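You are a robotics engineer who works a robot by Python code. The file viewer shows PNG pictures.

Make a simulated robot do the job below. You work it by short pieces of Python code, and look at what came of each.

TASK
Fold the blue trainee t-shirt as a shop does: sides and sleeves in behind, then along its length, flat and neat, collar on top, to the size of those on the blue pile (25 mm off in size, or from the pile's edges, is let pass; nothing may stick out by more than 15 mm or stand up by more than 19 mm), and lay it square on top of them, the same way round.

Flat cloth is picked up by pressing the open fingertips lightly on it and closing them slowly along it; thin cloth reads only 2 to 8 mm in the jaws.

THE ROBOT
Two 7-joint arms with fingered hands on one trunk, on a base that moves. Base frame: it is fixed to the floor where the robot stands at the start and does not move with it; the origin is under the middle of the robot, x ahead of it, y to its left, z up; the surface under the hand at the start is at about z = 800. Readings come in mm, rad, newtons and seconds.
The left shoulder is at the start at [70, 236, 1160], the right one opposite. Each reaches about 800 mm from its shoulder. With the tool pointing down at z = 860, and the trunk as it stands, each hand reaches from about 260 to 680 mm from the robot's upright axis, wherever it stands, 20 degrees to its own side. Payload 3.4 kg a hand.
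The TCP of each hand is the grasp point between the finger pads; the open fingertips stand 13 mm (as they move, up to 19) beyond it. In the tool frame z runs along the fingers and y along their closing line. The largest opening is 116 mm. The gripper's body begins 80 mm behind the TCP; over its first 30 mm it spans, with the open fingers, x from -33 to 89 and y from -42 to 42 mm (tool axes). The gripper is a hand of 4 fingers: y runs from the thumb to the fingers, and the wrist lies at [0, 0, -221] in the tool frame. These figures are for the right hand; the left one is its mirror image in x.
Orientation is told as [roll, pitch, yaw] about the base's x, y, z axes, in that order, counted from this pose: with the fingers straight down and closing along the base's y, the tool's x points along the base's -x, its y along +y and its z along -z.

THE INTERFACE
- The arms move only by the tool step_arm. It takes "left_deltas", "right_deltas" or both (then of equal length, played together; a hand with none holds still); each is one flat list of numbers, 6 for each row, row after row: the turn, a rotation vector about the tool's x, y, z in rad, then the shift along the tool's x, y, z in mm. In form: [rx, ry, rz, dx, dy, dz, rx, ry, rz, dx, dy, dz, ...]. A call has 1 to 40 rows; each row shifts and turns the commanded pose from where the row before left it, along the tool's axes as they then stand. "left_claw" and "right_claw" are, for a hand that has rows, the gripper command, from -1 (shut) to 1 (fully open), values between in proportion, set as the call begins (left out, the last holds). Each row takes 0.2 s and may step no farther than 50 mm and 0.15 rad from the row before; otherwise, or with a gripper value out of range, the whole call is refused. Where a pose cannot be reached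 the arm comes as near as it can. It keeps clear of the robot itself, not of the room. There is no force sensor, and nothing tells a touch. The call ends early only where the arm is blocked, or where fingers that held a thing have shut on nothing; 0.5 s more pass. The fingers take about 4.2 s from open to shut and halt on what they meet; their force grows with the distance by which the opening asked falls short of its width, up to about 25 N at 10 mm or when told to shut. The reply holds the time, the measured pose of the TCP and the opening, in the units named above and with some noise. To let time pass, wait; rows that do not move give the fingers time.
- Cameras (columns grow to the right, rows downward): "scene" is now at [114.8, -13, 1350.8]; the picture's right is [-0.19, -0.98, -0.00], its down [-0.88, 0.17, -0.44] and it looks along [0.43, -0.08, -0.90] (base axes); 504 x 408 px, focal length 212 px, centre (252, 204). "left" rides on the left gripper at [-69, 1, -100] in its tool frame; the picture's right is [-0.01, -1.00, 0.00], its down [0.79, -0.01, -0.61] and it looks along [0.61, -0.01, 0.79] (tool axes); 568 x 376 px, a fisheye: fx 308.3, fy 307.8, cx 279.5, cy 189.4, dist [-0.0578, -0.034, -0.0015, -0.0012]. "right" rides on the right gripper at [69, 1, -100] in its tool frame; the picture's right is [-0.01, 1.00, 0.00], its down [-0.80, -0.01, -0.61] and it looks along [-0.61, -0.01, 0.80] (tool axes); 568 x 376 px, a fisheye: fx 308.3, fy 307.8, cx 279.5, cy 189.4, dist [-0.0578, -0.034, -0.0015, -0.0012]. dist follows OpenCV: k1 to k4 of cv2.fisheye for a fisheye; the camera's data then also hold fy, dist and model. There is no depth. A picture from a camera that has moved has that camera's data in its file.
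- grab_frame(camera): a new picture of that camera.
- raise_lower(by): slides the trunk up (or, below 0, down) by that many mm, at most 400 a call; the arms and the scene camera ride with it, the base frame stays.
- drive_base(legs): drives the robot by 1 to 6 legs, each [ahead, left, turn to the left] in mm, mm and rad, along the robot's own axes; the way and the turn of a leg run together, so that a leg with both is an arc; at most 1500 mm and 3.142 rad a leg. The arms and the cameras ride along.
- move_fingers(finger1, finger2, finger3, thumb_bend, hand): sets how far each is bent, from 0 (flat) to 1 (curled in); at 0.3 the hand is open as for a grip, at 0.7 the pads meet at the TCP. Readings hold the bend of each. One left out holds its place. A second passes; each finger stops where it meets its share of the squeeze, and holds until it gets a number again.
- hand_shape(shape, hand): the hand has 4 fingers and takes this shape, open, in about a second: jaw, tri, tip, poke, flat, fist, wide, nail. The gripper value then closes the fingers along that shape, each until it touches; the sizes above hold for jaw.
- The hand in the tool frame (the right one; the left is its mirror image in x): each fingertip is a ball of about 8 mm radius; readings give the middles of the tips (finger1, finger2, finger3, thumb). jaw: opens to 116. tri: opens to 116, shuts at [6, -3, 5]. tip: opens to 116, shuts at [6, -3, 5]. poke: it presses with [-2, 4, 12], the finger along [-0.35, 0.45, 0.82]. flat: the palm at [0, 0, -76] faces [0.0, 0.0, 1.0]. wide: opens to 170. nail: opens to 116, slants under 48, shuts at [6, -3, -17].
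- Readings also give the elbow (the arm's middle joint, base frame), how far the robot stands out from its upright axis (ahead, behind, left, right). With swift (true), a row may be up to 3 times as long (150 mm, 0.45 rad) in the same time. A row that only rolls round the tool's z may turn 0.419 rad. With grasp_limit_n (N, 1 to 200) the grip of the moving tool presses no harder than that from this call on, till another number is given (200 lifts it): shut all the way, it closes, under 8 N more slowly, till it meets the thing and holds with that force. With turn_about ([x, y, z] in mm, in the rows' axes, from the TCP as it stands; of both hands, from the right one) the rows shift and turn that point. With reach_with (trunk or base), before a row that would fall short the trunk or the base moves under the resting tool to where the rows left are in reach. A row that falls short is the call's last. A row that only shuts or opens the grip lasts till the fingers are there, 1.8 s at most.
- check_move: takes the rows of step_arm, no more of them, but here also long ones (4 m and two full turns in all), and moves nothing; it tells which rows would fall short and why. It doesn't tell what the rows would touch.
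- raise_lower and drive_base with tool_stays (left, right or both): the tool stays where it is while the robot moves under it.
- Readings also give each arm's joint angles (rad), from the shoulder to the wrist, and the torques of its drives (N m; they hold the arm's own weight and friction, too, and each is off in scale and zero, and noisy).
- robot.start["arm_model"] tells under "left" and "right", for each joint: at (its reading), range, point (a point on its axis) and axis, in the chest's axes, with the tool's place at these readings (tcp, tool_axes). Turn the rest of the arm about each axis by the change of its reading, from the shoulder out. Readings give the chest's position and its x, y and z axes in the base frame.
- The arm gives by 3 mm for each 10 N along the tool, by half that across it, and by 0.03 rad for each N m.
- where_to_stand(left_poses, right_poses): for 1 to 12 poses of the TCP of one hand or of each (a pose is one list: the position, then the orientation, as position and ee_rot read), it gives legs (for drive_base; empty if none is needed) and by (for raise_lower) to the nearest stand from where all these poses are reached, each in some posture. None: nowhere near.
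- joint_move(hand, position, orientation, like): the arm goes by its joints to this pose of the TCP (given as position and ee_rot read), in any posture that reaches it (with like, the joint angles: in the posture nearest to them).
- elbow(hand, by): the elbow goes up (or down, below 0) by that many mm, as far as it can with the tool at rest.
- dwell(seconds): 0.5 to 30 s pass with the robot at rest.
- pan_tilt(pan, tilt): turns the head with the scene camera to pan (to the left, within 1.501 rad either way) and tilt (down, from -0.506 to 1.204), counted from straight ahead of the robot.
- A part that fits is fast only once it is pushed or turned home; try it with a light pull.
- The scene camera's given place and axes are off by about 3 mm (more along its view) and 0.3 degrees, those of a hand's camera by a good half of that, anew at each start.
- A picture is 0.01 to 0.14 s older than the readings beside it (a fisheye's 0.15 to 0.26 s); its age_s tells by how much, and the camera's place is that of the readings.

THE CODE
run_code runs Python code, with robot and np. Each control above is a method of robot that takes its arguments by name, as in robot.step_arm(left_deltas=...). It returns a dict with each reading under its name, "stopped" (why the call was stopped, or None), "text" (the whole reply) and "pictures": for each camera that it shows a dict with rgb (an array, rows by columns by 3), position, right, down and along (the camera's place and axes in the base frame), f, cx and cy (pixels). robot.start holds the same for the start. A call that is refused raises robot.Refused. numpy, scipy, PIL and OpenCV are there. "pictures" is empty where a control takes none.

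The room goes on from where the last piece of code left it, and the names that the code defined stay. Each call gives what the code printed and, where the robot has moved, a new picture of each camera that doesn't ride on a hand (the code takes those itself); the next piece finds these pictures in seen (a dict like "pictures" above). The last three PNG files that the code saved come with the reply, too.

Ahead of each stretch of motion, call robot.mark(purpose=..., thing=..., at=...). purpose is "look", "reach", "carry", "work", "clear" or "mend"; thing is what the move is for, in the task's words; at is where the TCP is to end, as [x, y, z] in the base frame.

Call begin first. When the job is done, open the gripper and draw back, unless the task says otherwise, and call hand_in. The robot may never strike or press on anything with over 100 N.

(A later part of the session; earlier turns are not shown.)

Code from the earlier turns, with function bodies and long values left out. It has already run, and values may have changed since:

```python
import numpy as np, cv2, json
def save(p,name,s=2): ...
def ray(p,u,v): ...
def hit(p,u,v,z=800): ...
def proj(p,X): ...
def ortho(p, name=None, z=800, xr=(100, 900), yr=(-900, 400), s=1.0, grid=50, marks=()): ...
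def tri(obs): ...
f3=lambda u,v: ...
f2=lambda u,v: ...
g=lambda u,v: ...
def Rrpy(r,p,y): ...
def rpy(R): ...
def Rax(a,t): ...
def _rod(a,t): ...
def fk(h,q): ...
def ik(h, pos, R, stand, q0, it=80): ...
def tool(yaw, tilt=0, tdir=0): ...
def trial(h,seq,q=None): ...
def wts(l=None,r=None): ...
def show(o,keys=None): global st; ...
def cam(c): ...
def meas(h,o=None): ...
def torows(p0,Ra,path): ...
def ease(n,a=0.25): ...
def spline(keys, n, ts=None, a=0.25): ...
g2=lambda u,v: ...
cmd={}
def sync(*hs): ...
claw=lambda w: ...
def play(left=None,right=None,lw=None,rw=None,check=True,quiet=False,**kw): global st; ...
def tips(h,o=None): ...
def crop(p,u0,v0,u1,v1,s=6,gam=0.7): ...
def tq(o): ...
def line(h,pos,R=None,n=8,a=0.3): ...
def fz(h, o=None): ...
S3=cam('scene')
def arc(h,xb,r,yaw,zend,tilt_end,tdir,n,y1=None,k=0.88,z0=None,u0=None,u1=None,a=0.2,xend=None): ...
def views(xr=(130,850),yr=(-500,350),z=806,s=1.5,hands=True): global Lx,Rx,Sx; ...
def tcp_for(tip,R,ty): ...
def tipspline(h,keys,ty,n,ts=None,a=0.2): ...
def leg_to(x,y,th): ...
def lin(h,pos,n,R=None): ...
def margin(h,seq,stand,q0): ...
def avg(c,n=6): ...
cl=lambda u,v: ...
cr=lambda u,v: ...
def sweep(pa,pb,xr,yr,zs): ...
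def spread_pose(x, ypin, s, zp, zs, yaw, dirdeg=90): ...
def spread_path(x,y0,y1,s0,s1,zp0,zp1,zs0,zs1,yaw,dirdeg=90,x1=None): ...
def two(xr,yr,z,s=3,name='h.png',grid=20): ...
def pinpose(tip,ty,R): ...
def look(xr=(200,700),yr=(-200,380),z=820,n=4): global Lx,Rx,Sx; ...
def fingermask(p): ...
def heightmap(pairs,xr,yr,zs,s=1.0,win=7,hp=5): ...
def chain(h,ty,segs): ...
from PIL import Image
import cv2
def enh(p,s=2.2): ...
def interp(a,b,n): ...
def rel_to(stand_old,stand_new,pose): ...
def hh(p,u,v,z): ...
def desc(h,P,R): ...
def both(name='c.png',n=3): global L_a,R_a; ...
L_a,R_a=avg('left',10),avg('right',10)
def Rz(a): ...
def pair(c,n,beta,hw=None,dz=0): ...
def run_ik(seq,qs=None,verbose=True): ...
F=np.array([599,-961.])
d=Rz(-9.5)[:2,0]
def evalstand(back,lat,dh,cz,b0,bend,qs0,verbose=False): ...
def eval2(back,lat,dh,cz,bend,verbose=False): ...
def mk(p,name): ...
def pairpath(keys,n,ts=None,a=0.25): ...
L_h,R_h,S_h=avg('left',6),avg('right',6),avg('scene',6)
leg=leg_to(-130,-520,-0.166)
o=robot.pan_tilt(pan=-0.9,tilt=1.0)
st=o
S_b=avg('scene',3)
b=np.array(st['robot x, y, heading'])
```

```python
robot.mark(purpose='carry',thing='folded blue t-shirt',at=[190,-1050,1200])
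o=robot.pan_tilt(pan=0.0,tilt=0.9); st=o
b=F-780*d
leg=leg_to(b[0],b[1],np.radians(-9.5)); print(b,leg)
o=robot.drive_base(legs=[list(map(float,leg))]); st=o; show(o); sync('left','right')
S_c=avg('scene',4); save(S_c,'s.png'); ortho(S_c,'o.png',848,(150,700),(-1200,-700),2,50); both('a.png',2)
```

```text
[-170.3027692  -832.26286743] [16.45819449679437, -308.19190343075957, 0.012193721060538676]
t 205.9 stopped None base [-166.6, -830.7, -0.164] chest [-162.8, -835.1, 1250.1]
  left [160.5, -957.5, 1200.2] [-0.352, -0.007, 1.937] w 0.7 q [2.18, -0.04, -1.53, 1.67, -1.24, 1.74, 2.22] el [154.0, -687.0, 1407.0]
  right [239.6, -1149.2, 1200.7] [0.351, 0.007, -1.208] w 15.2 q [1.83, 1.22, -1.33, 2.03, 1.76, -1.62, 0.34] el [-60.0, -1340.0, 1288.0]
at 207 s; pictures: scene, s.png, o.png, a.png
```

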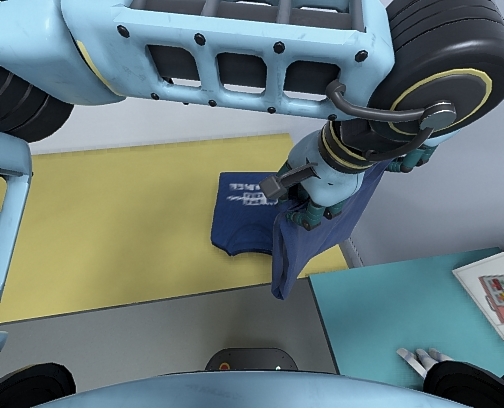

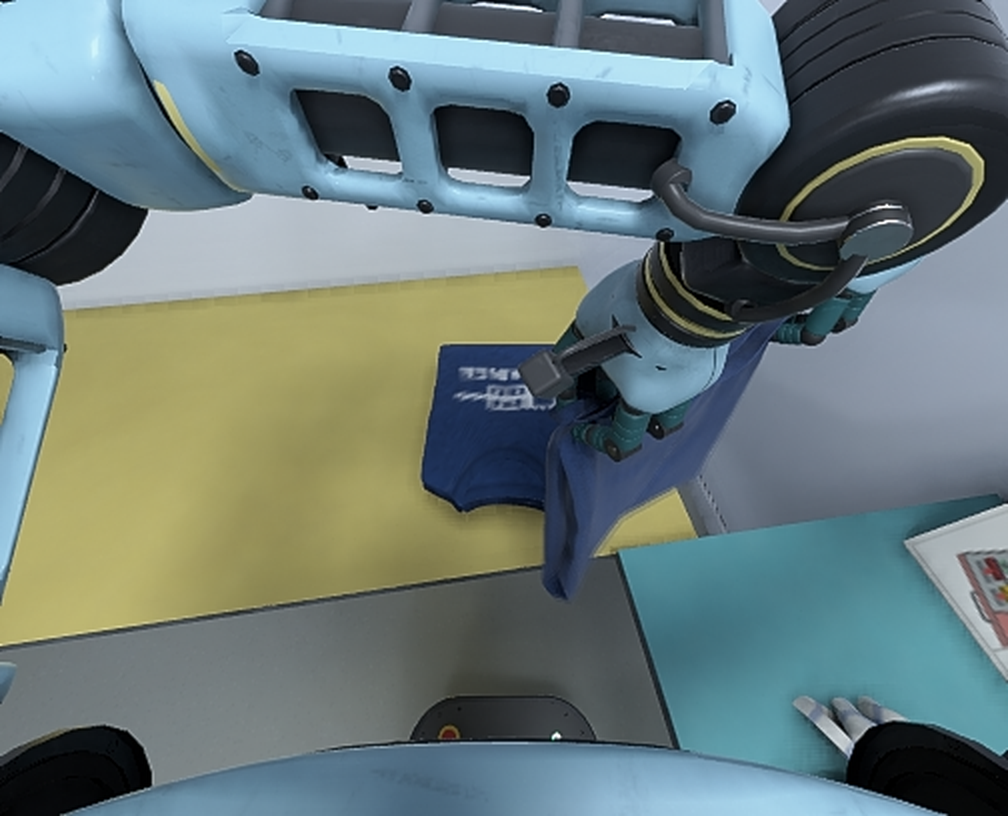

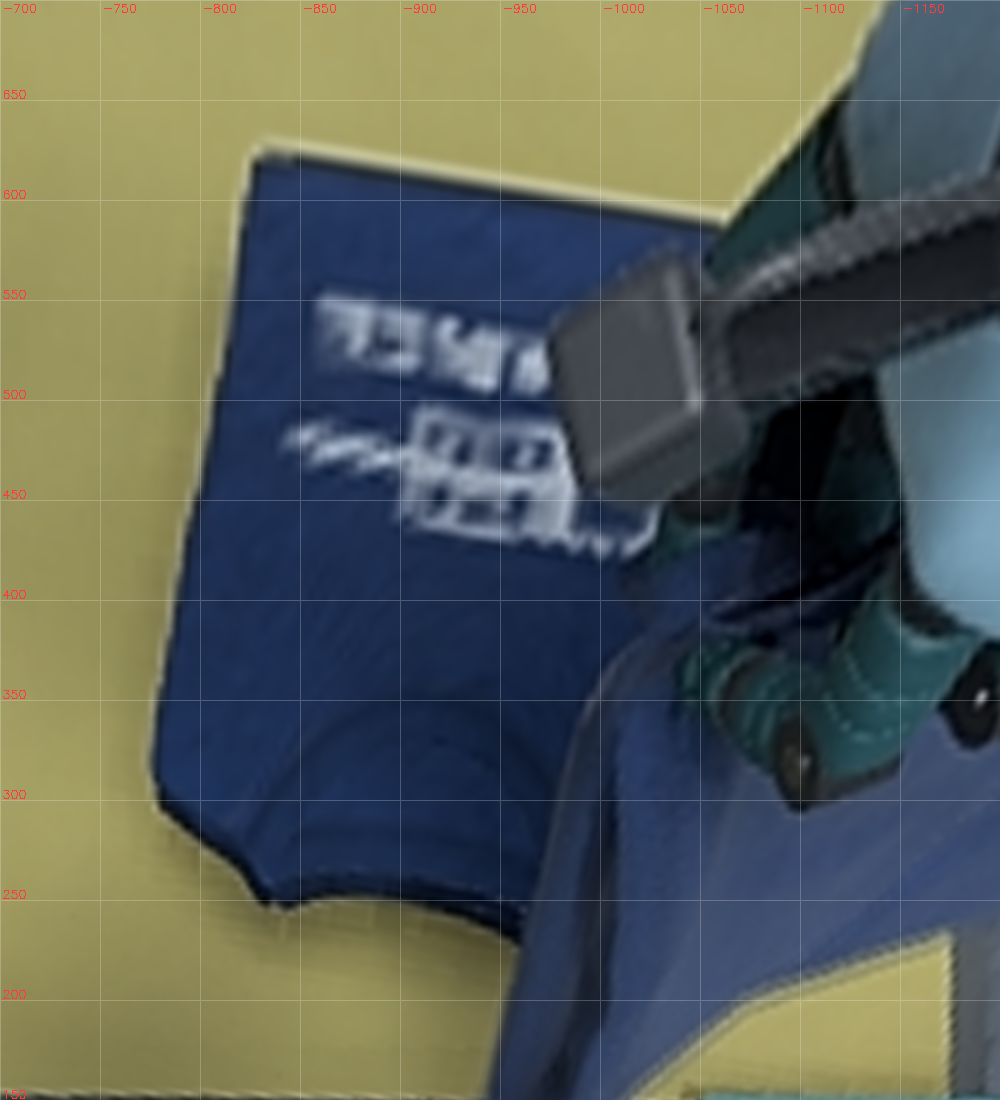

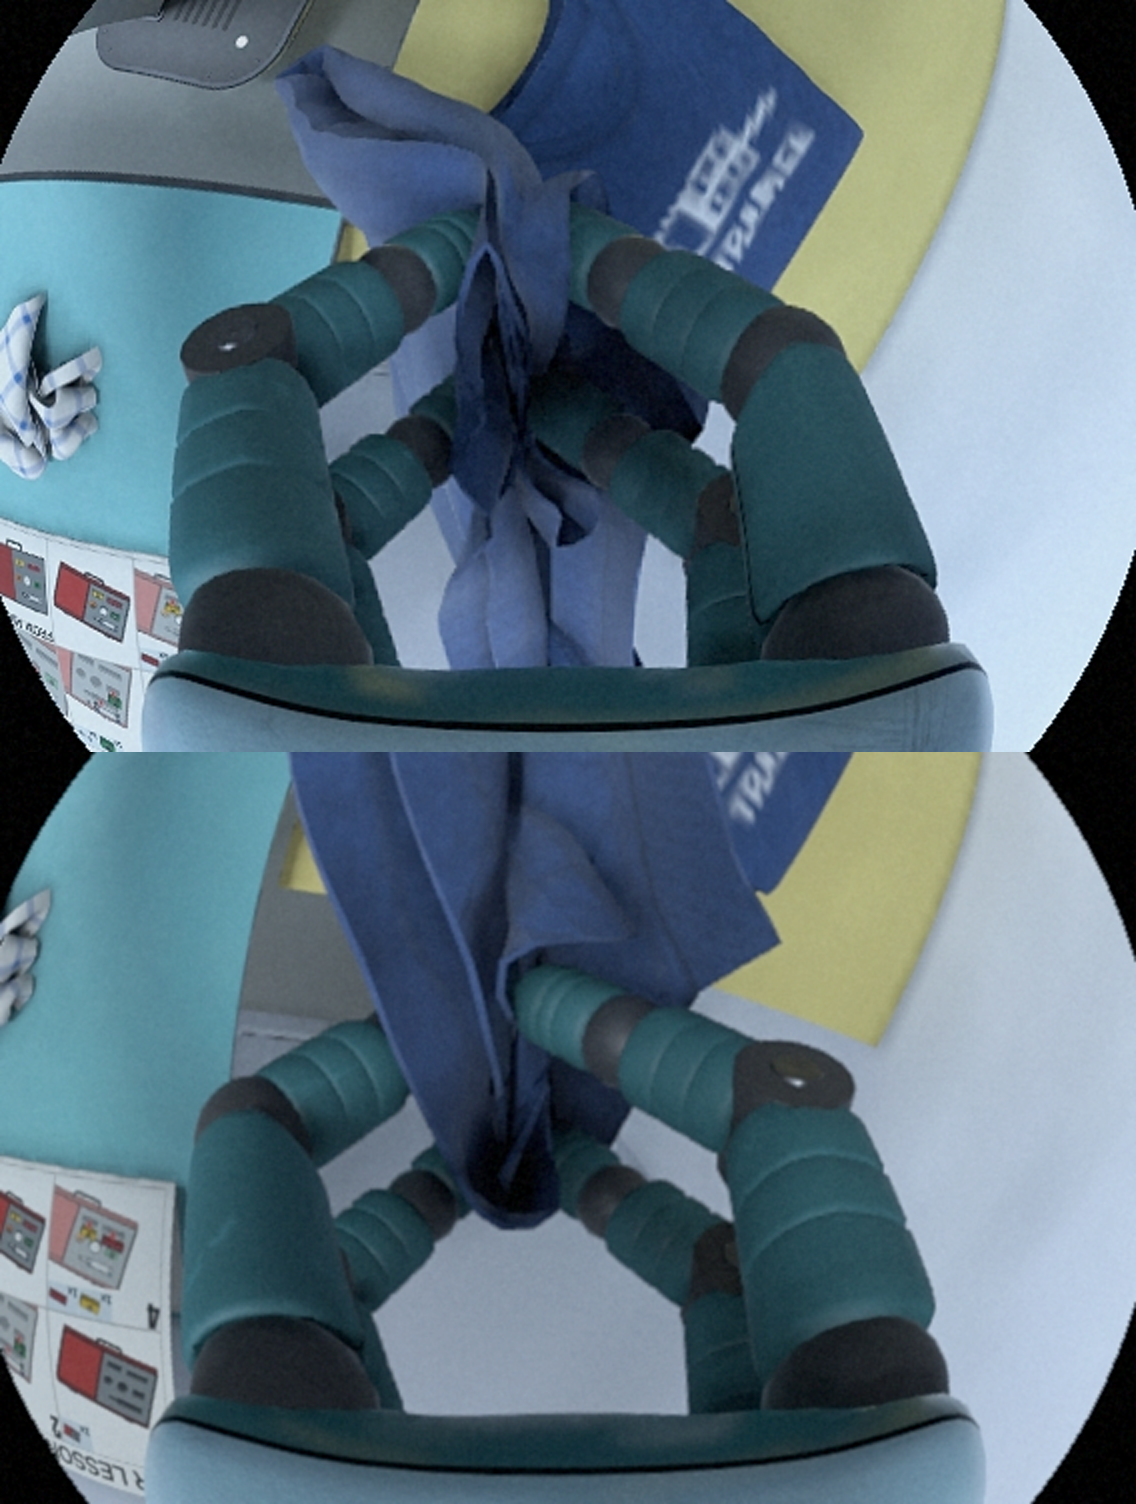

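```python
robot.mark(purpose='carry',thing='folded blue t-shirt',at=[599,-961,1185])
Lp,Rp=pairpath([((330,-995,1200),8,30),((480,-962,1197),-5,43),((*(F+2*d),1186),-9.5,55)],17,ts=[0,.33,.66,1],a=0.3)
print([round(float(np.linalg.norm(a[0]-b[0])),1) for a,b in zip(Lp,Rp)])
o=play(Lp,Rp); show(o)
S_d=avg('scene',6); save(S_d,'s.png'); ortho(S_d,'o.png',848,(150,700),(-1200,-700),2,50); both('a.png',3)
```

```text
[207.3, 207.2, 207.2, 207.3, 207.5, 207.4, 206.9, 206.7, 206.9, 207.2, 207.1, 207.2, 207.3, 207.3, 207.3, 207.2, 207.2]
t 211.8 stopped None base [-166.6, -830.7, -0.164] chest [-160.3, -834.4, 1249.9]
  left [618.2, -860.2, 1186.5] [-0.957, -0.024, 1.391] w 0.7 q [1.81, 0.21, -1.81, 0.91, -2.0, 0.87, 0.92] el [209.0, -624.0, 1308.0]
  right [583.6, -1063.5, 1186.2] [0.955, 0.021, -1.751] w 14.7 q [1.68, 0.26, -1.54, 0.95, 0.93, -0.98, 0.91] el [126.0, -1162.0, 1281.0]
t 211.8 stopped None base [-166.6, -830.7, -0.164] chest [-160.3, -834.4, 1249.9]
  left [618.2, -860.2, 1186.5] [-0.957, -0.024, 1.391] w 0.7 q [1.81, 0.21, -1.81, 0.91, -2.0, 0.87, 0.92] el [209.0, -624.0, 1308.0]
  right [583.6, -1063.5, 1186.2] [0.955, 0.021, -1.751] w 14.7 q [1.68, 0.26, -1.54, 0.95, 0.93, -0.98, 0.91] el [126.0, -1162.0, 1281.0]
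at 212 s; pictures: scene, s.png, o.png, a.png
```

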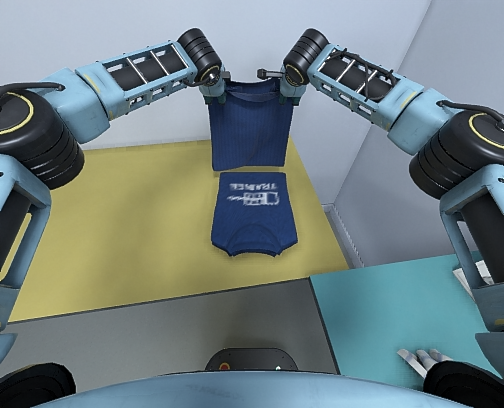

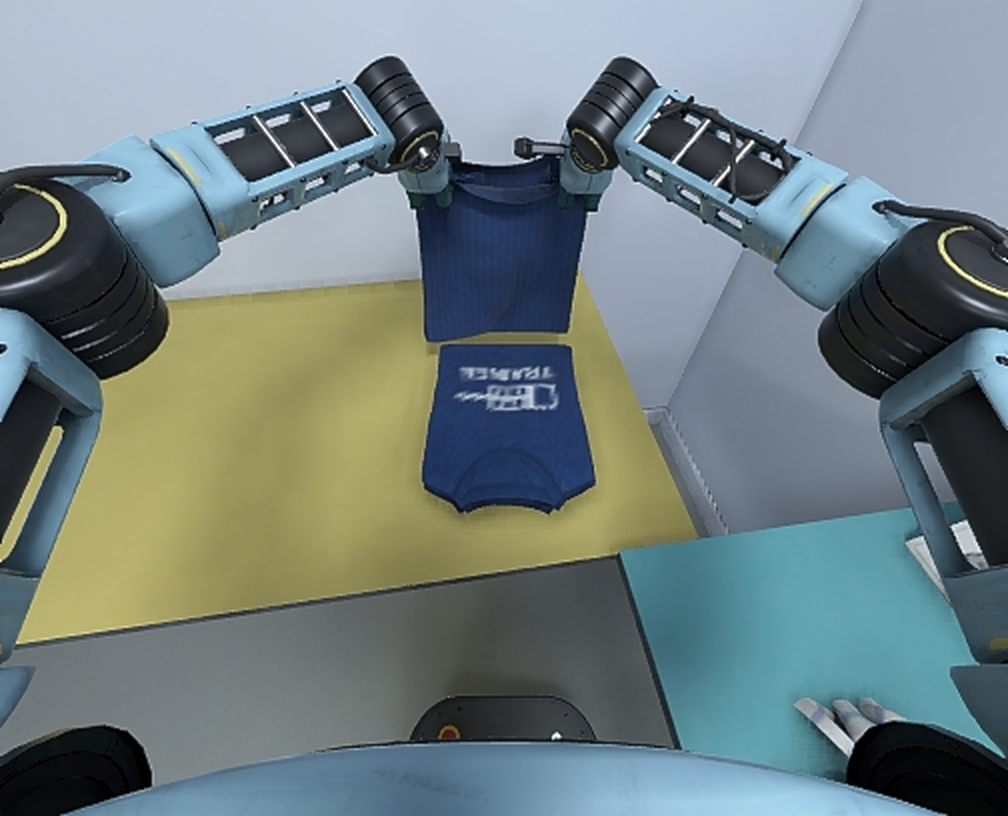

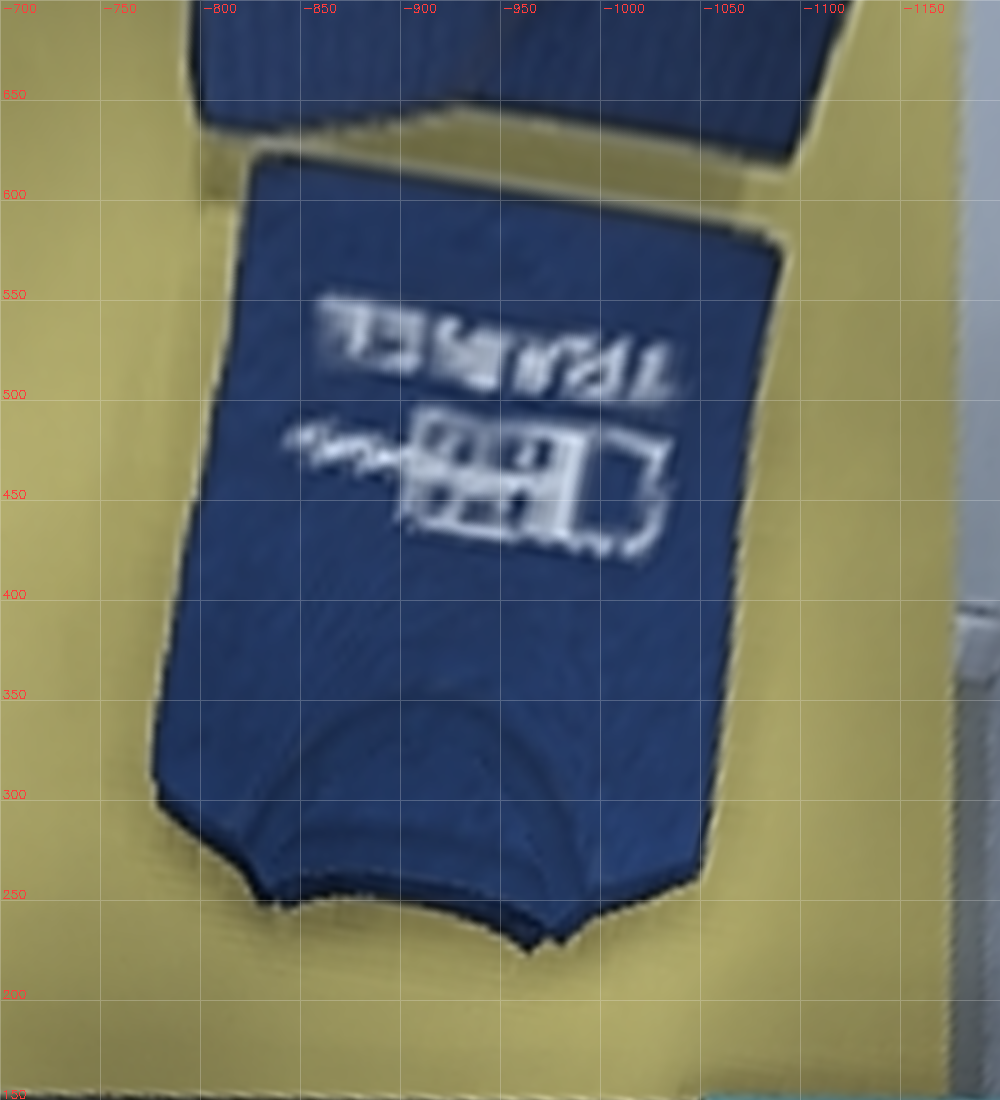

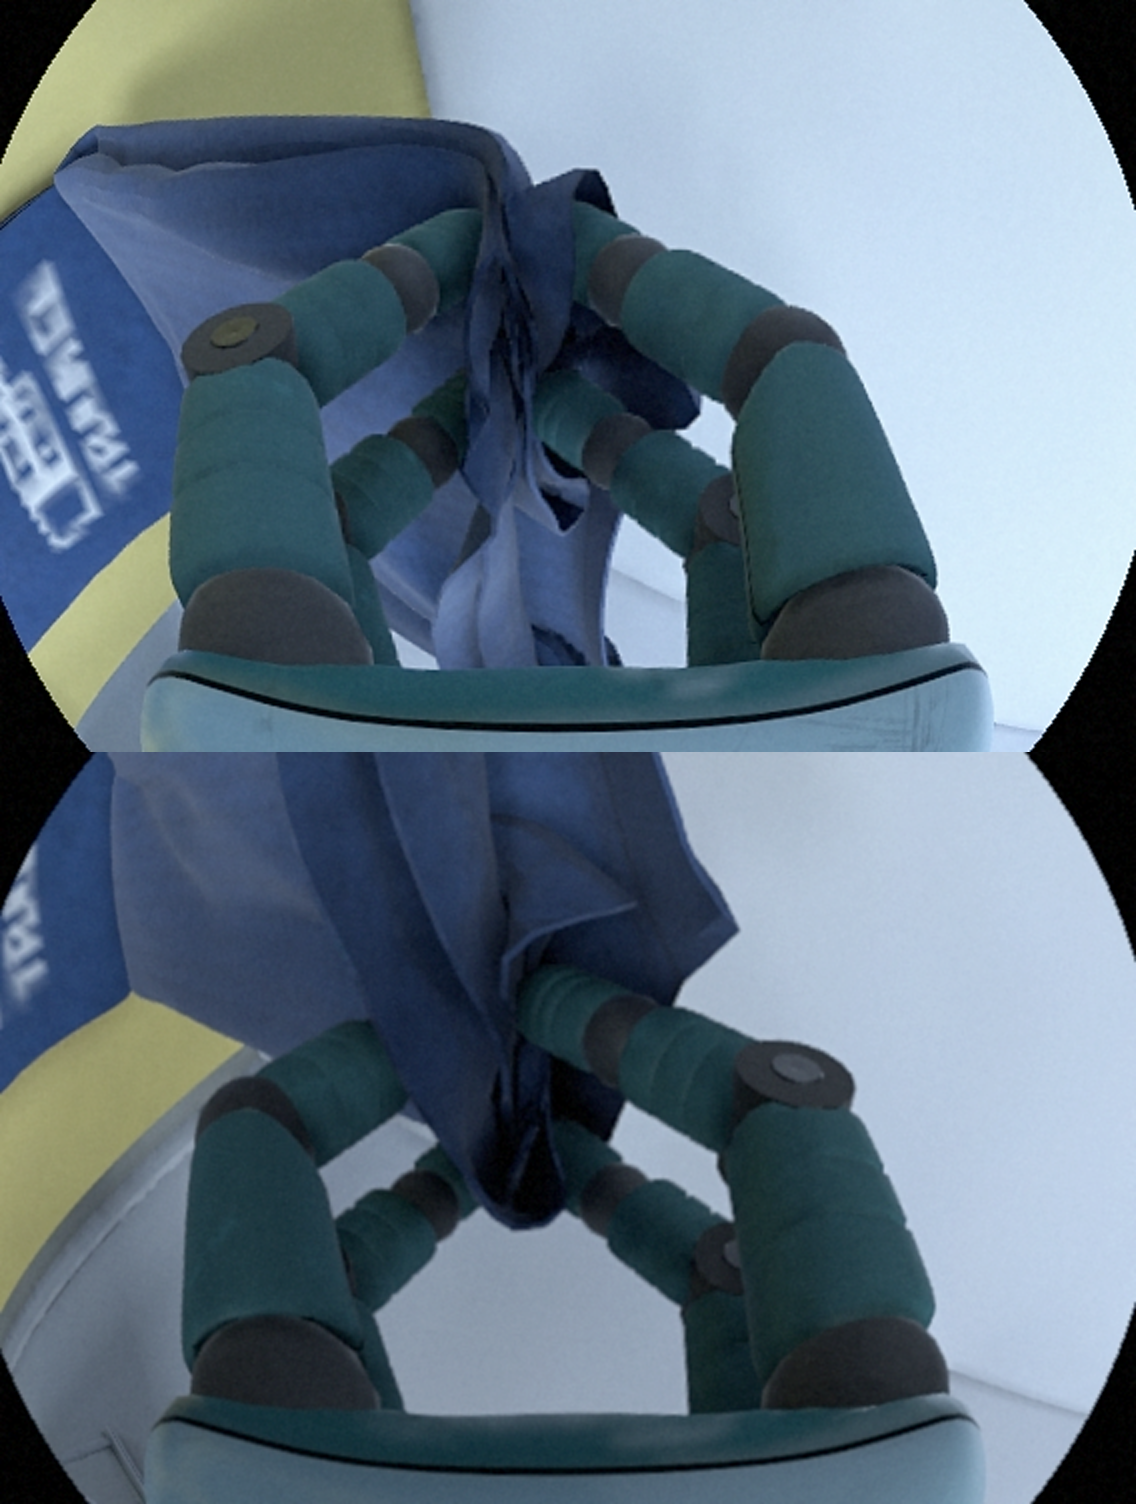

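```python
S_d=avg('scene',12); L_d,R_d=avg('left',6),avg('right',6)
def cropg(p,u0,v0,u1,v1,s,gam=0.7,step=10):
    im=np.ascontiguousarray(crop(p,u0,v0,u1,v1,s,gam))
    for u in range((u0//step+1)*step,u1,step):
        x=int((u-u0+0.5)*s); cv2.line(im,(x,0),(x,8),(255,0,0),1); cv2.putText(im,str(u),(x-10,20),0,0.35,(255,0,0),1)
    for v in range((v0//step+1)*step,v1,step):
        y=int((v-v0+0.5)*s); cv2.line(im,(0,y),(8,y),(255,0,0),1); cv2.putText(im,str(v),(10,y+4),0,0.35,(255,0,0),1)
    return im
Image.fromarray(cropg(S_d,195,70,315,265,7)).save('a.png')
Image.fromarray(cropg(S3,385,115,504,235,9)).save('b.png')
Image.fromarray(np.hstack([cropg(L_d,0,40,130,300,4),cropg(R_d,0,0,130,260,4)])).save('d.png')
```

```text
at 212 s; pictures: a.png, b.png, d.png
```

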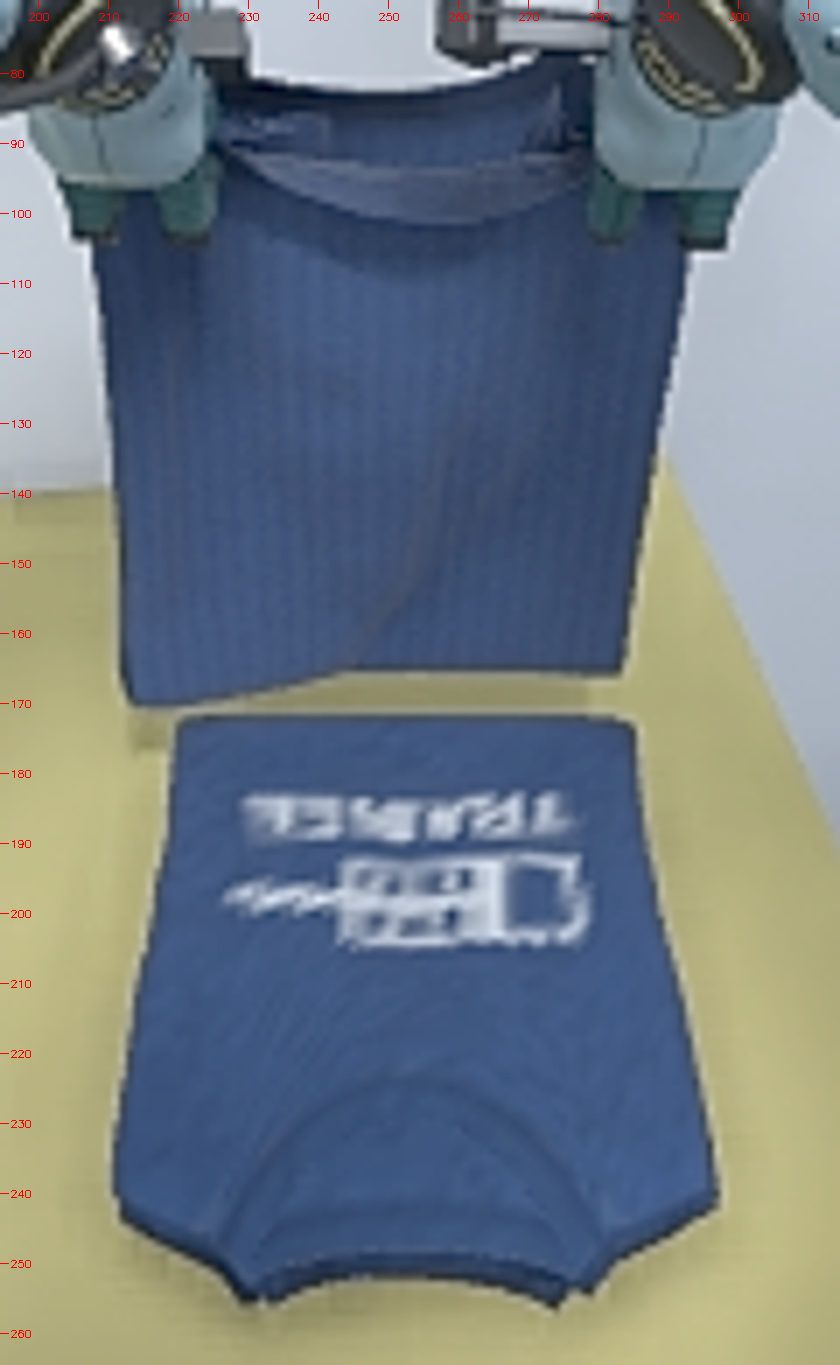

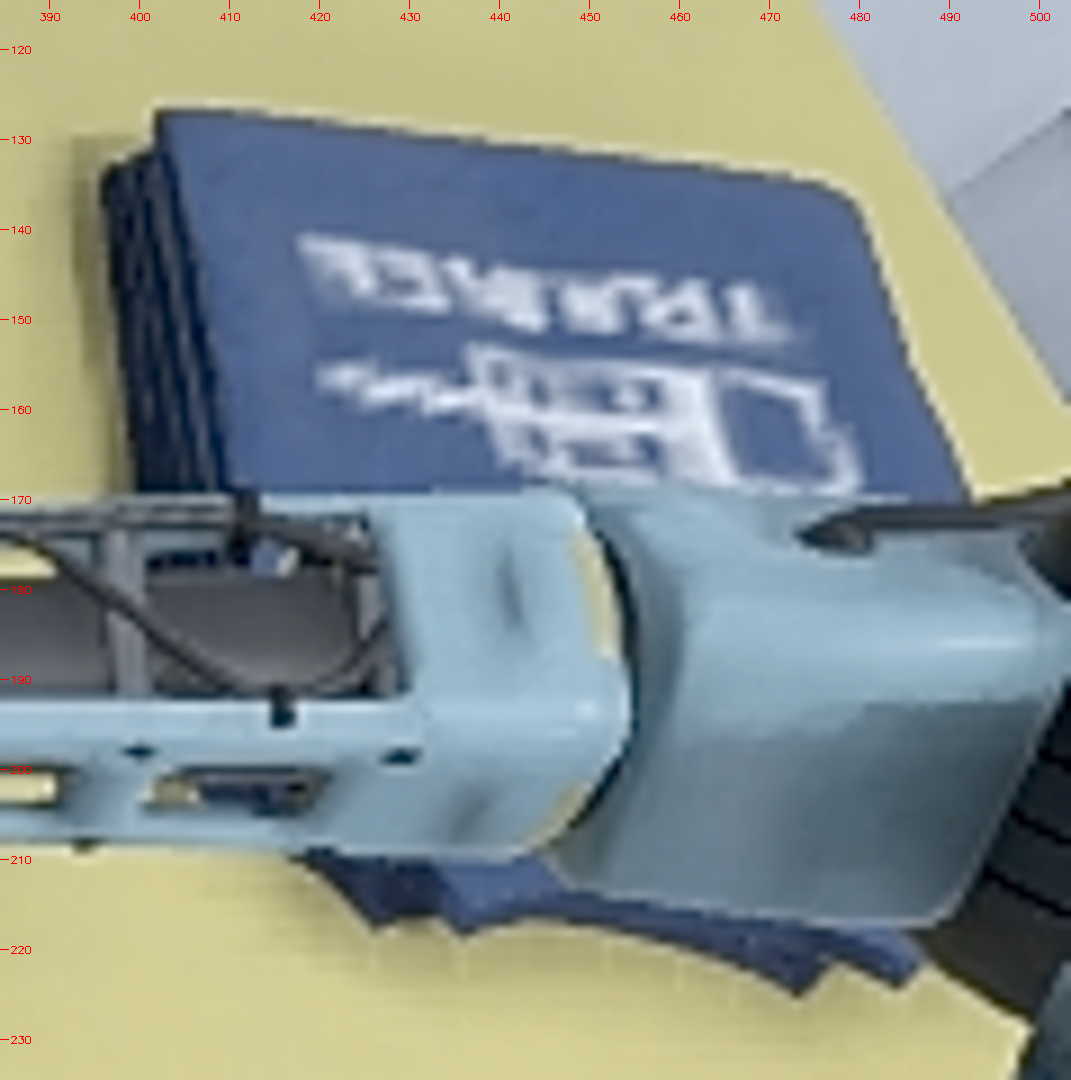

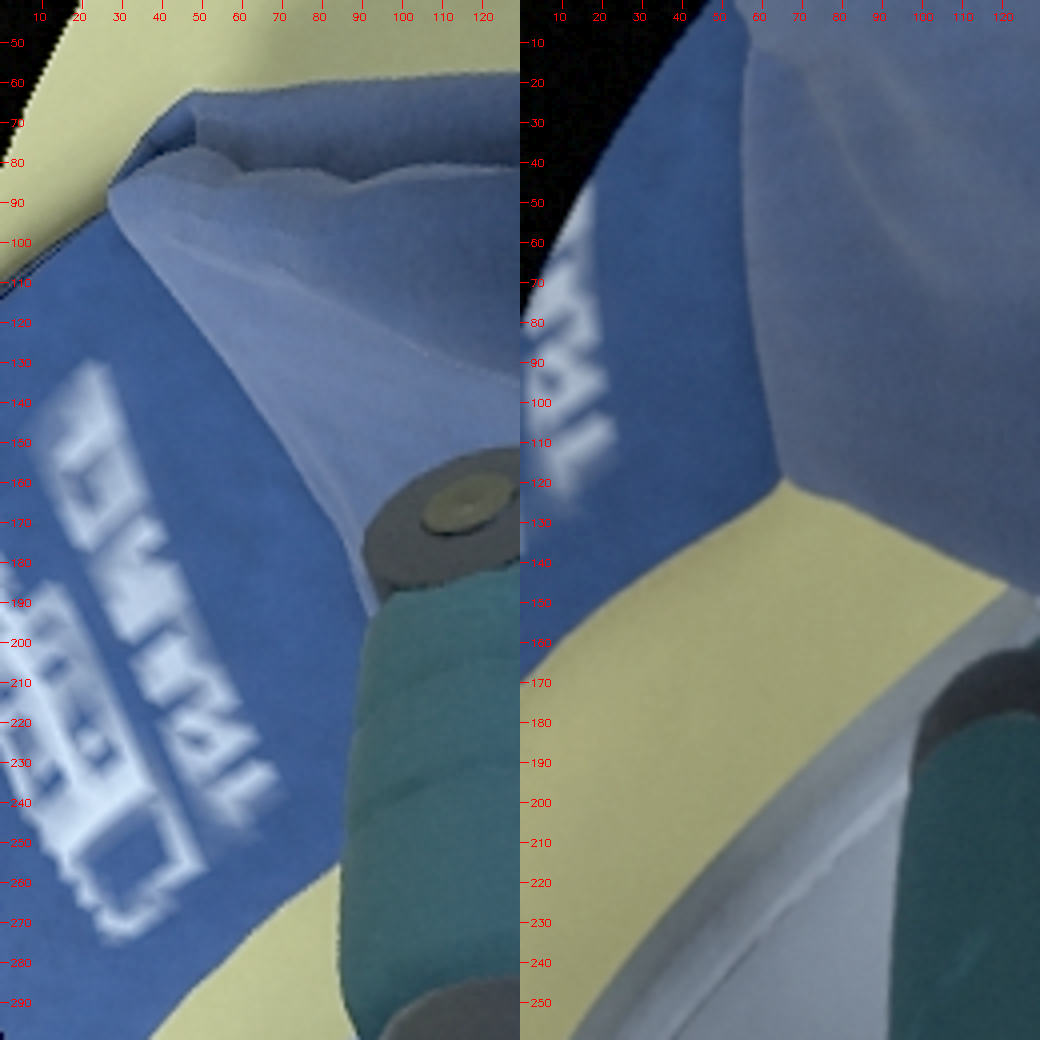

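```python
lv=Rz(-9.5)[:2,1]
def uv(X): X=np.array(X,float); return np.round([ (X[:2]-F)@d,(X[:2]-F)@lv,X[2]],1)
def T(name,obs):
    X,e=tri(obs); print(name,uv(X),np.round(e,1)); return X
T('pile far-left',[(S_d,219.3,172),(S3,401.7,126.7)])
T('pile far-right',[(S_d,285,173),(S3,479.5,137.5)])
T('top tip L',[(S_d,229.5,255.5),(S3,436,218.5)])
T('low tip L',[(S_d,233,256),(S3,426.3,218)])
T('top tip R',[(S_d,278.5,254.5),(S3,484.5,224)])
T('low tip R',[(S_d,274,256.5),(S3,473,225)])
T('print handle far corner',[(S_d,277,192),(L_d,50,256),(S3,475.5,157.5)])
T('print box far-left',[(S_d,243,192.5),(L_d,11,186),(S3,436.5,153)])
for nm,p,z in [('shoulder L',(211.5,240.5),842),('shoulder R',(297,239),842),('side L',(215,208),845),('side R',(292,208),845),('side L2',(218.5,185),845),('side R2',(286.3,185),845),('far mid',(252,171.7),846)]:
    print(nm,uv(hit(S_d,*p,z)))
T('packet bottom-left',[(S_d,213,169.7),(L_d,27,87)])
T('packet bottom-left2',[(S_d,211.8,165),(L_d,47.5,62.5)])
T('packet bottom-right',[(S_d,283.5,165.8),(R_d,66,119)])
T('packet kink',[(S_d,244,165.2),(R_d,57,12)])
for h in ['left','right']: print(h,uv(meas(h)[0]),[uv(t) for t in tips(h)])
# side edges in plane u=-3
def hitu(p,u_,v_,U=0):
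    o_=p['position']; r=ray(p,u_,v_); r=r if np.ndim(r)==1 else r[-1]
    t=(U-(o_[:2]-F)@d)/(r[:2]@d); return uv(o_+t*r)
for p in [(207.5,106),(209.5,125),(211,145),(211.8,164),(293,107),(289.5,125),(286.2,145),(283.5,165)]: print(p,hitu(S_d,*p,0))
```

```text
pile far-left [ -1.  138.5 849.3] [1.3 1.3]
pile far-right [ -11.9 -130.9  853.6] [2.6 2.6]
top tip L [-359.7   72.6  831.1] [0.8 0.8]
low tip L [-339.9   66.1  786.3] [0.3 0.3]
top tip R [-348.4  -83.3  818.5] [0.4 0.4]
low tip R [-345.1  -71.   795.3] [0.2 0.2]
print handle far corner [-111.4  -93.   853.2] [1.5 3.7 2.5]
print box far-left [-114.5   36.1  853. ] [1.1 3.4 2.5]
shoulder L [-312.2  133.6  842. ]
shoulder R [-305.3 -144.5  842. ]
side L [-182.3  136.5  845. ]
side R [-180.8 -141.7  845. ]
side L2 [-68.5 135.6 845. ]
side R2 [ -67.1 -131.9  845. ]
far mid [  7.    3.8 846. ]
packet bottom-left [-52.5 145.9 912.6] [3.6 3.6]
packet bottom-left2 [-19.1 157.3 905.5] [1.8 1.8]
packet bottom-right [  -8.4 -122.5  893.2] [2.2 2.2]
packet kink [  2.8  26.2 882.8] [9.8 9.8]
left [   2.3  102.6 1186.5] [array([  -4.5,  122. , 1169.2]), array([  -6.1,   84.6, 1170.4]), array([   4.2,   83.5, 1184.3]), array([   5.9,  122.4, 1184.9])]
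right [   1.7 -103.6 1186.2] [array([   2.9,  -83.7, 1183.3]), array([   3.3, -122. , 1182.8]), array([  -7.4, -121.7, 1168.6]), array([  -6.2,  -84.3, 1170.6])]
(207.5, 106) [  -0.   141.6 1127.5]
(209.5, 125) [  -0.   145.6 1062.9]
(211, 145) [  0.  152.7 983.2]
(211.8, 164) [ -0.  163.3 893.2]
(293, 107) [  -0.  -123.4 1125. ]
(289.5, 125) [  -0.  -121.1 1063.8]
(286.2, 145) [   0.  -120.2  984.2]
(283.5, 165) [  -0.  -121.5  889.3]
at 212 s; pictures: none, as the robot has not moved
```

```python
def C(u,v,z): return (*(F+u*d+v*lv),z)
def hitplane_tool(p,h,u_,v_,x):
    P,R=meas(h); o_=R.T@(p['position']-P); r=ray(p,u_,v_); r=r if np.ndim(r)==1 else r[-1]; r=R.T@r
    return np.round(o_+r*(x-o_[0])/r[0],1)
print('knuckle',hitplane_tool(L_d,'left',228/2,335/2,-29),'dist joint',hitplane_tool(L_d,'left',400/2,278/2,-19))
NN=-11.0
keysA=[(C(48,-20,1180),NN,60)]
keysB=[(C(44,-20,1130),NN,58),(C(-15,-20,1117),NN,56),(C(-102,-18,1067),NN,53),(C(-150,-16,1017),NN,51),(C(-194,-15,967),NN,50),(C(-234,-13,917),NN,49),(C(-256,-12,890),NN,48),(C(-274,-12,882),NN,48),(C(-330,-12,905),NN,42)]
qL=np.array(st['left_joint angles']); qR=np.array(st['right_joint angles'])
b=st['robot x, y, heading']
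for cz in [1250,1195]:
    run_ik([(c,n,be,(b[0],b[1],b[2],cz if i else 1250)) for i,(c,n,be) in enumerate(keysA+keysB)]); print()
Lp,Rp=pairpath(keysA+keysB,36)
r=robot.check_move(left_deltas=torows(*cmd['left'],Lp),right_deltas=torows(*cmd['right'],Rp)); print(r['text'][:1500])
```

```text
knuckle [-29.   42.7 -40.9] dist joint [-19.   26.9  -8.3]
[ 643. -989. 1180.] -11.0 60  | l e5.1 q[ 1.65 -0.15 -1.68  0.2  -1.91  0.64  0.51] el[ 191. -724. 1268.] | r e0.0 q[ 1.6   0.05 -1.43  0.49  0.86 -0.77  0.73] el[  136. -1109.  1264.]
[ 639. -988. 1130.] -11.0 58  | l e3.9 q[ 1.57 -0.15 -1.69  0.2  -1.93  0.61  0.54] el[ 192. -724. 1248.] | r e0.0 q[ 1.51  0.06 -1.39  0.52  0.78 -0.75  0.77] el[  136. -1113.  1241.]
[ 581. -978. 1117.] -11.0 56  | l e0.0 q[ 1.71  0.23 -1.88  1.02 -2.18  0.79  1.13] el[ 214. -621. 1281.] | r e0.0 q[ 1.43  0.35 -1.36  1.13  0.62 -1.    1.01] el[  113. -1189.  1220.]
[ 495. -962. 1067.] -11.0 53  | l e0.0 q[ 1.76  0.43 -1.98  1.53 -2.36  0.93  1.47] el[ 209. -567. 1289.] | r e0.0 q[ 1.3   0.56 -1.38  1.6   0.51 -1.19  1.21] el[   80. -1238.  1191.]
[ 448. -952. 1017.] -11.0 51  | l e0.0 q[ 1.73  0.47 -2.06  1.7  -2.48  0.99  1.64] el[ 208. -554. 1278.] | r e0.0 q[ 1.18  0.63 -1.4   1.76  0.41 -1.24  1.32] el[   60. -1251.  1165.]
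[ 405. -944.  967.] -11.0 50  | l e0.0 q[ 1.69  0.47 -2.16  1.82 -2.62  1.04  1.83] el[ 208. -553. 1265.] | r e0.0 q[ 1.03  0.67 -1.41  1.88  0.27 -1.27  1.4 ] el[   38. -1257.  1136.]
[ 366. -935.  917.] -11.0 49  | l e0.0 q[ 1.64  0.43 -2.27  1.88 -2.74  1.08  2.  ] el[ 211. -562. 1250.] | r e0.0 q[ 0.85  0.68 -1.4   1.92  0.11 -1.28  1.45] el[   14. -1256.  1103.]
[ 345. -931.  890.] -11.0 48  | l e0.0 q[ 1.6   0.4  -2.32  1.89 -2.8   1.1   2.09] el[ 212. -569. 1239.] | r e0.0 q[ 0.73  0.67 -1.35  1.93  0.03 -1.27  1.44] el[   -4. -1252.  1083.]
[ 327. -928.  882.] -11.0 48  | l e0.0 q[ 1.6   0.38 -2.36  1.93 -2.82  1.14  2.15] el[ 212. -573. 1238.] | r e0.0 q[ 0.63  0.68 -1.31  1.97 -0.04 -1.29  1.43] el[  -21. -1250.  1069.]
[ 272. -918.  905.] -11.0 42  | l e0.0 q[ 1.62  0.49 -2.27  2.15 -2.72  1.25  2.05] el[ 207. -546. 1244.] | r e0.0 q[ 0.62  0.75 -1.31  2.19  0.07 -1.46  1.42] el[  -30. -1264.  1077.]

[ 643. -989. 1180.] -11.0 60  | l e5.1 q[ 1.65 -0.15 -1.68  0.2  -1.91  0.64  0.51] el[ 191. -724. 1268.] | r e0.0 q[ 1.6   0.05 -1.43  0.49  0.86 -0.77  0.73] el[  136. -1109.  1264.]
[ 639. -988. 1130.] -11.0 58  | l e5.7 q[ 1.67 -0.14 -1.66  0.21 -1.88  0.69  0.48] el[ 192. -723. 1218.] | r e0.0 q[ 1.61  0.03 -1.38  0.47  0.88 -0.81  0.68] el[  137. -1105.  1213.]
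[ 581. -978. 1117.] -11.0 56  | l e0.0 q[ 1.78  0.23 -1.82  1.   -2.08  0.86  1.01] el[ 211. -621. 1247.] | r e0.0 q[ 1.54  0.35 -1.37  1.11  0.73 -1.06  0.95] el[  116. -1188.  1195.]
[ 495. -962. 1067.] -11.0 53  | l e0.0 q[ 1.83  0.45 -1.9   1.54 -2.25  0.99  1.35] el[ 204. -560. 1253.] | r e0.0 q[ 1.45  0.57 -1.41  1.61  0.65 -1.23  1.19] el[   84. -1241.  1172.]
[ 448. -952. 1017.] -11.0 51  | l e0.0 q[ 1.81  0.52 -1.97  1.75 -2.36  1.05  1.52] el[ 202. -542. 1243.] | r e0.0 q[ 1.37  0.65 -1.46  1.81  0.57 -1.28  1.32] el[   68. -1258.  1152.]
[ 405. -944.  967.] -11.0 50  | l e0.0 q[ 1.77  0.54 -2.06  1.9  -2.5   1.09  1.7 ] el[ 202. -536. 1231.] | r e0.0 q[ 1.25  0.7  -1.49  1.95  0.44 -1.32  1.43] el[   51. -1267.  1126.]
[ 366. -935.  917.] -11.0 49  | l e0.0 q[ 1.72  0.52 -2.17  1.99 -2.63  1.13  1.87] el[ 205. -540. 1217.] | r e0.0 q[ 1.09  0.73 -1.5   2.03  0.29 -1.35  1.49] el[   34. -1269.  1094.]
[ 345. -931.  890.] -11.0 48  | l e0.0 q[ 1.69  0.5  -2.22  2.02 -2.69  1.15  1.96] el[ 207. -545. 1208.] | r e0.0 q[ 0.97  0.73 -1.47  2.06  0.2  -1.37  1.5 ] el[   20. -1268.  1072.]
[ 327. -928.  882.] -11.0 48  | l e0.0 q[ 1.69  0.48 -2.26  2.06 -2.72  1.19  2.02] el[ 207. -548. 1208.] | r e0.0 q[ 0.89  0.74 -1.45  2.1   0.14 -1.39  1.5 ] el[    9. -1269.  1060.]
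[ 272. -918.  905.] -11.0 42  | l e0.0 q[ 1.7   0.58 -2.16  2.27 -2.59  1.31  1.94] el[ 200. -524. 1211.] | r e0.0 q[ 1.15  0.79 -1.66  2.31  0.36 -1.51  1.66] el[   25. -1283.  1107.]

left hand would fall short: row 6 (row 6: the arm is stretched; short by 9.0 mm and 0.017 rad; another posture of the arm reaches the last pose; with reach_with the robot looks for a place from which the rows are in reach)
left fingertips at the last pose, as now bent (base frame): [[285.0, -796.0, 890.0], [277.0, -834.0, 891.0], [290.0, -837.0, 903.0], [299.0, -799.0, 903.0]]
right fingertips at the last pose, as now bent (base frame): [[256.0, -1002.0, 903.0], [248.0, -1040.0, 901.0], [236.0, -1037.0, 890.0], [244.0, -1001.0, 891.0]]
at 212 s; pictures: scene
```

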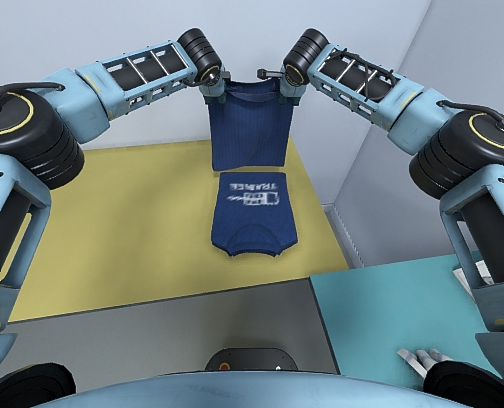

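```python
robot.mark(purpose='carry',thing='folded blue t-shirt',at=list(map(float,C(32,-20,1131))))
Lp,Rp=pairpath([(C(32,-20,1184),NN,58)],4,a=0.4)
o=play(Lp,Rp)
o=robot.raise_lower(by=-52); st=o; show(o); sync('left','right')
S_e=avg('scene',4); Image.fromarray(cropg(S_e,185,70,325,275,6)).save('s.png'); both('a.png',2)
```

```text
t 214.3 stopped None base [-166.6, -830.7, -0.164] chest [-160.1, -834.5, 1249.9]
  left [647.0, -886.1, 1184.8] [-1.012, -0.023, 1.361] w 0.7 q [1.73, 0.02, -1.77, 0.56, -1.95, 0.75, 0.74] el [205.0, -678.0, 1288.0]
  right [608.0, -1087.9, 1183.9] [1.012, 0.021, -1.779] w 14.7 q [1.66, 0.21, -1.54, 0.78, 0.9, -0.88, 0.87] el [131.0, -1148.0, 1274.0]
t 216.0 stopped None base [-166.6, -830.7, -0.164] chest [-160.7, -834.5, 1197.6]
  left [646.3, -885.1, 1134.2] [-1.012, -0.023, 1.361] w 0.7 q [1.74, 0.02, -1.8, 0.56, -1.92, 0.74, 0.74] el [205.0, -677.0, 1238.0]
  right [607.2, -1088.0, 1133.2] [1.014, 0.021, -1.78] w 14.7 q [1.67, 0.21, -1.57, 0.79, 0.92, -0.87, 0.88] el [131.0, -1149.0, 1225.0]
at 217 s; pictures: scene, s.png, a.png
```

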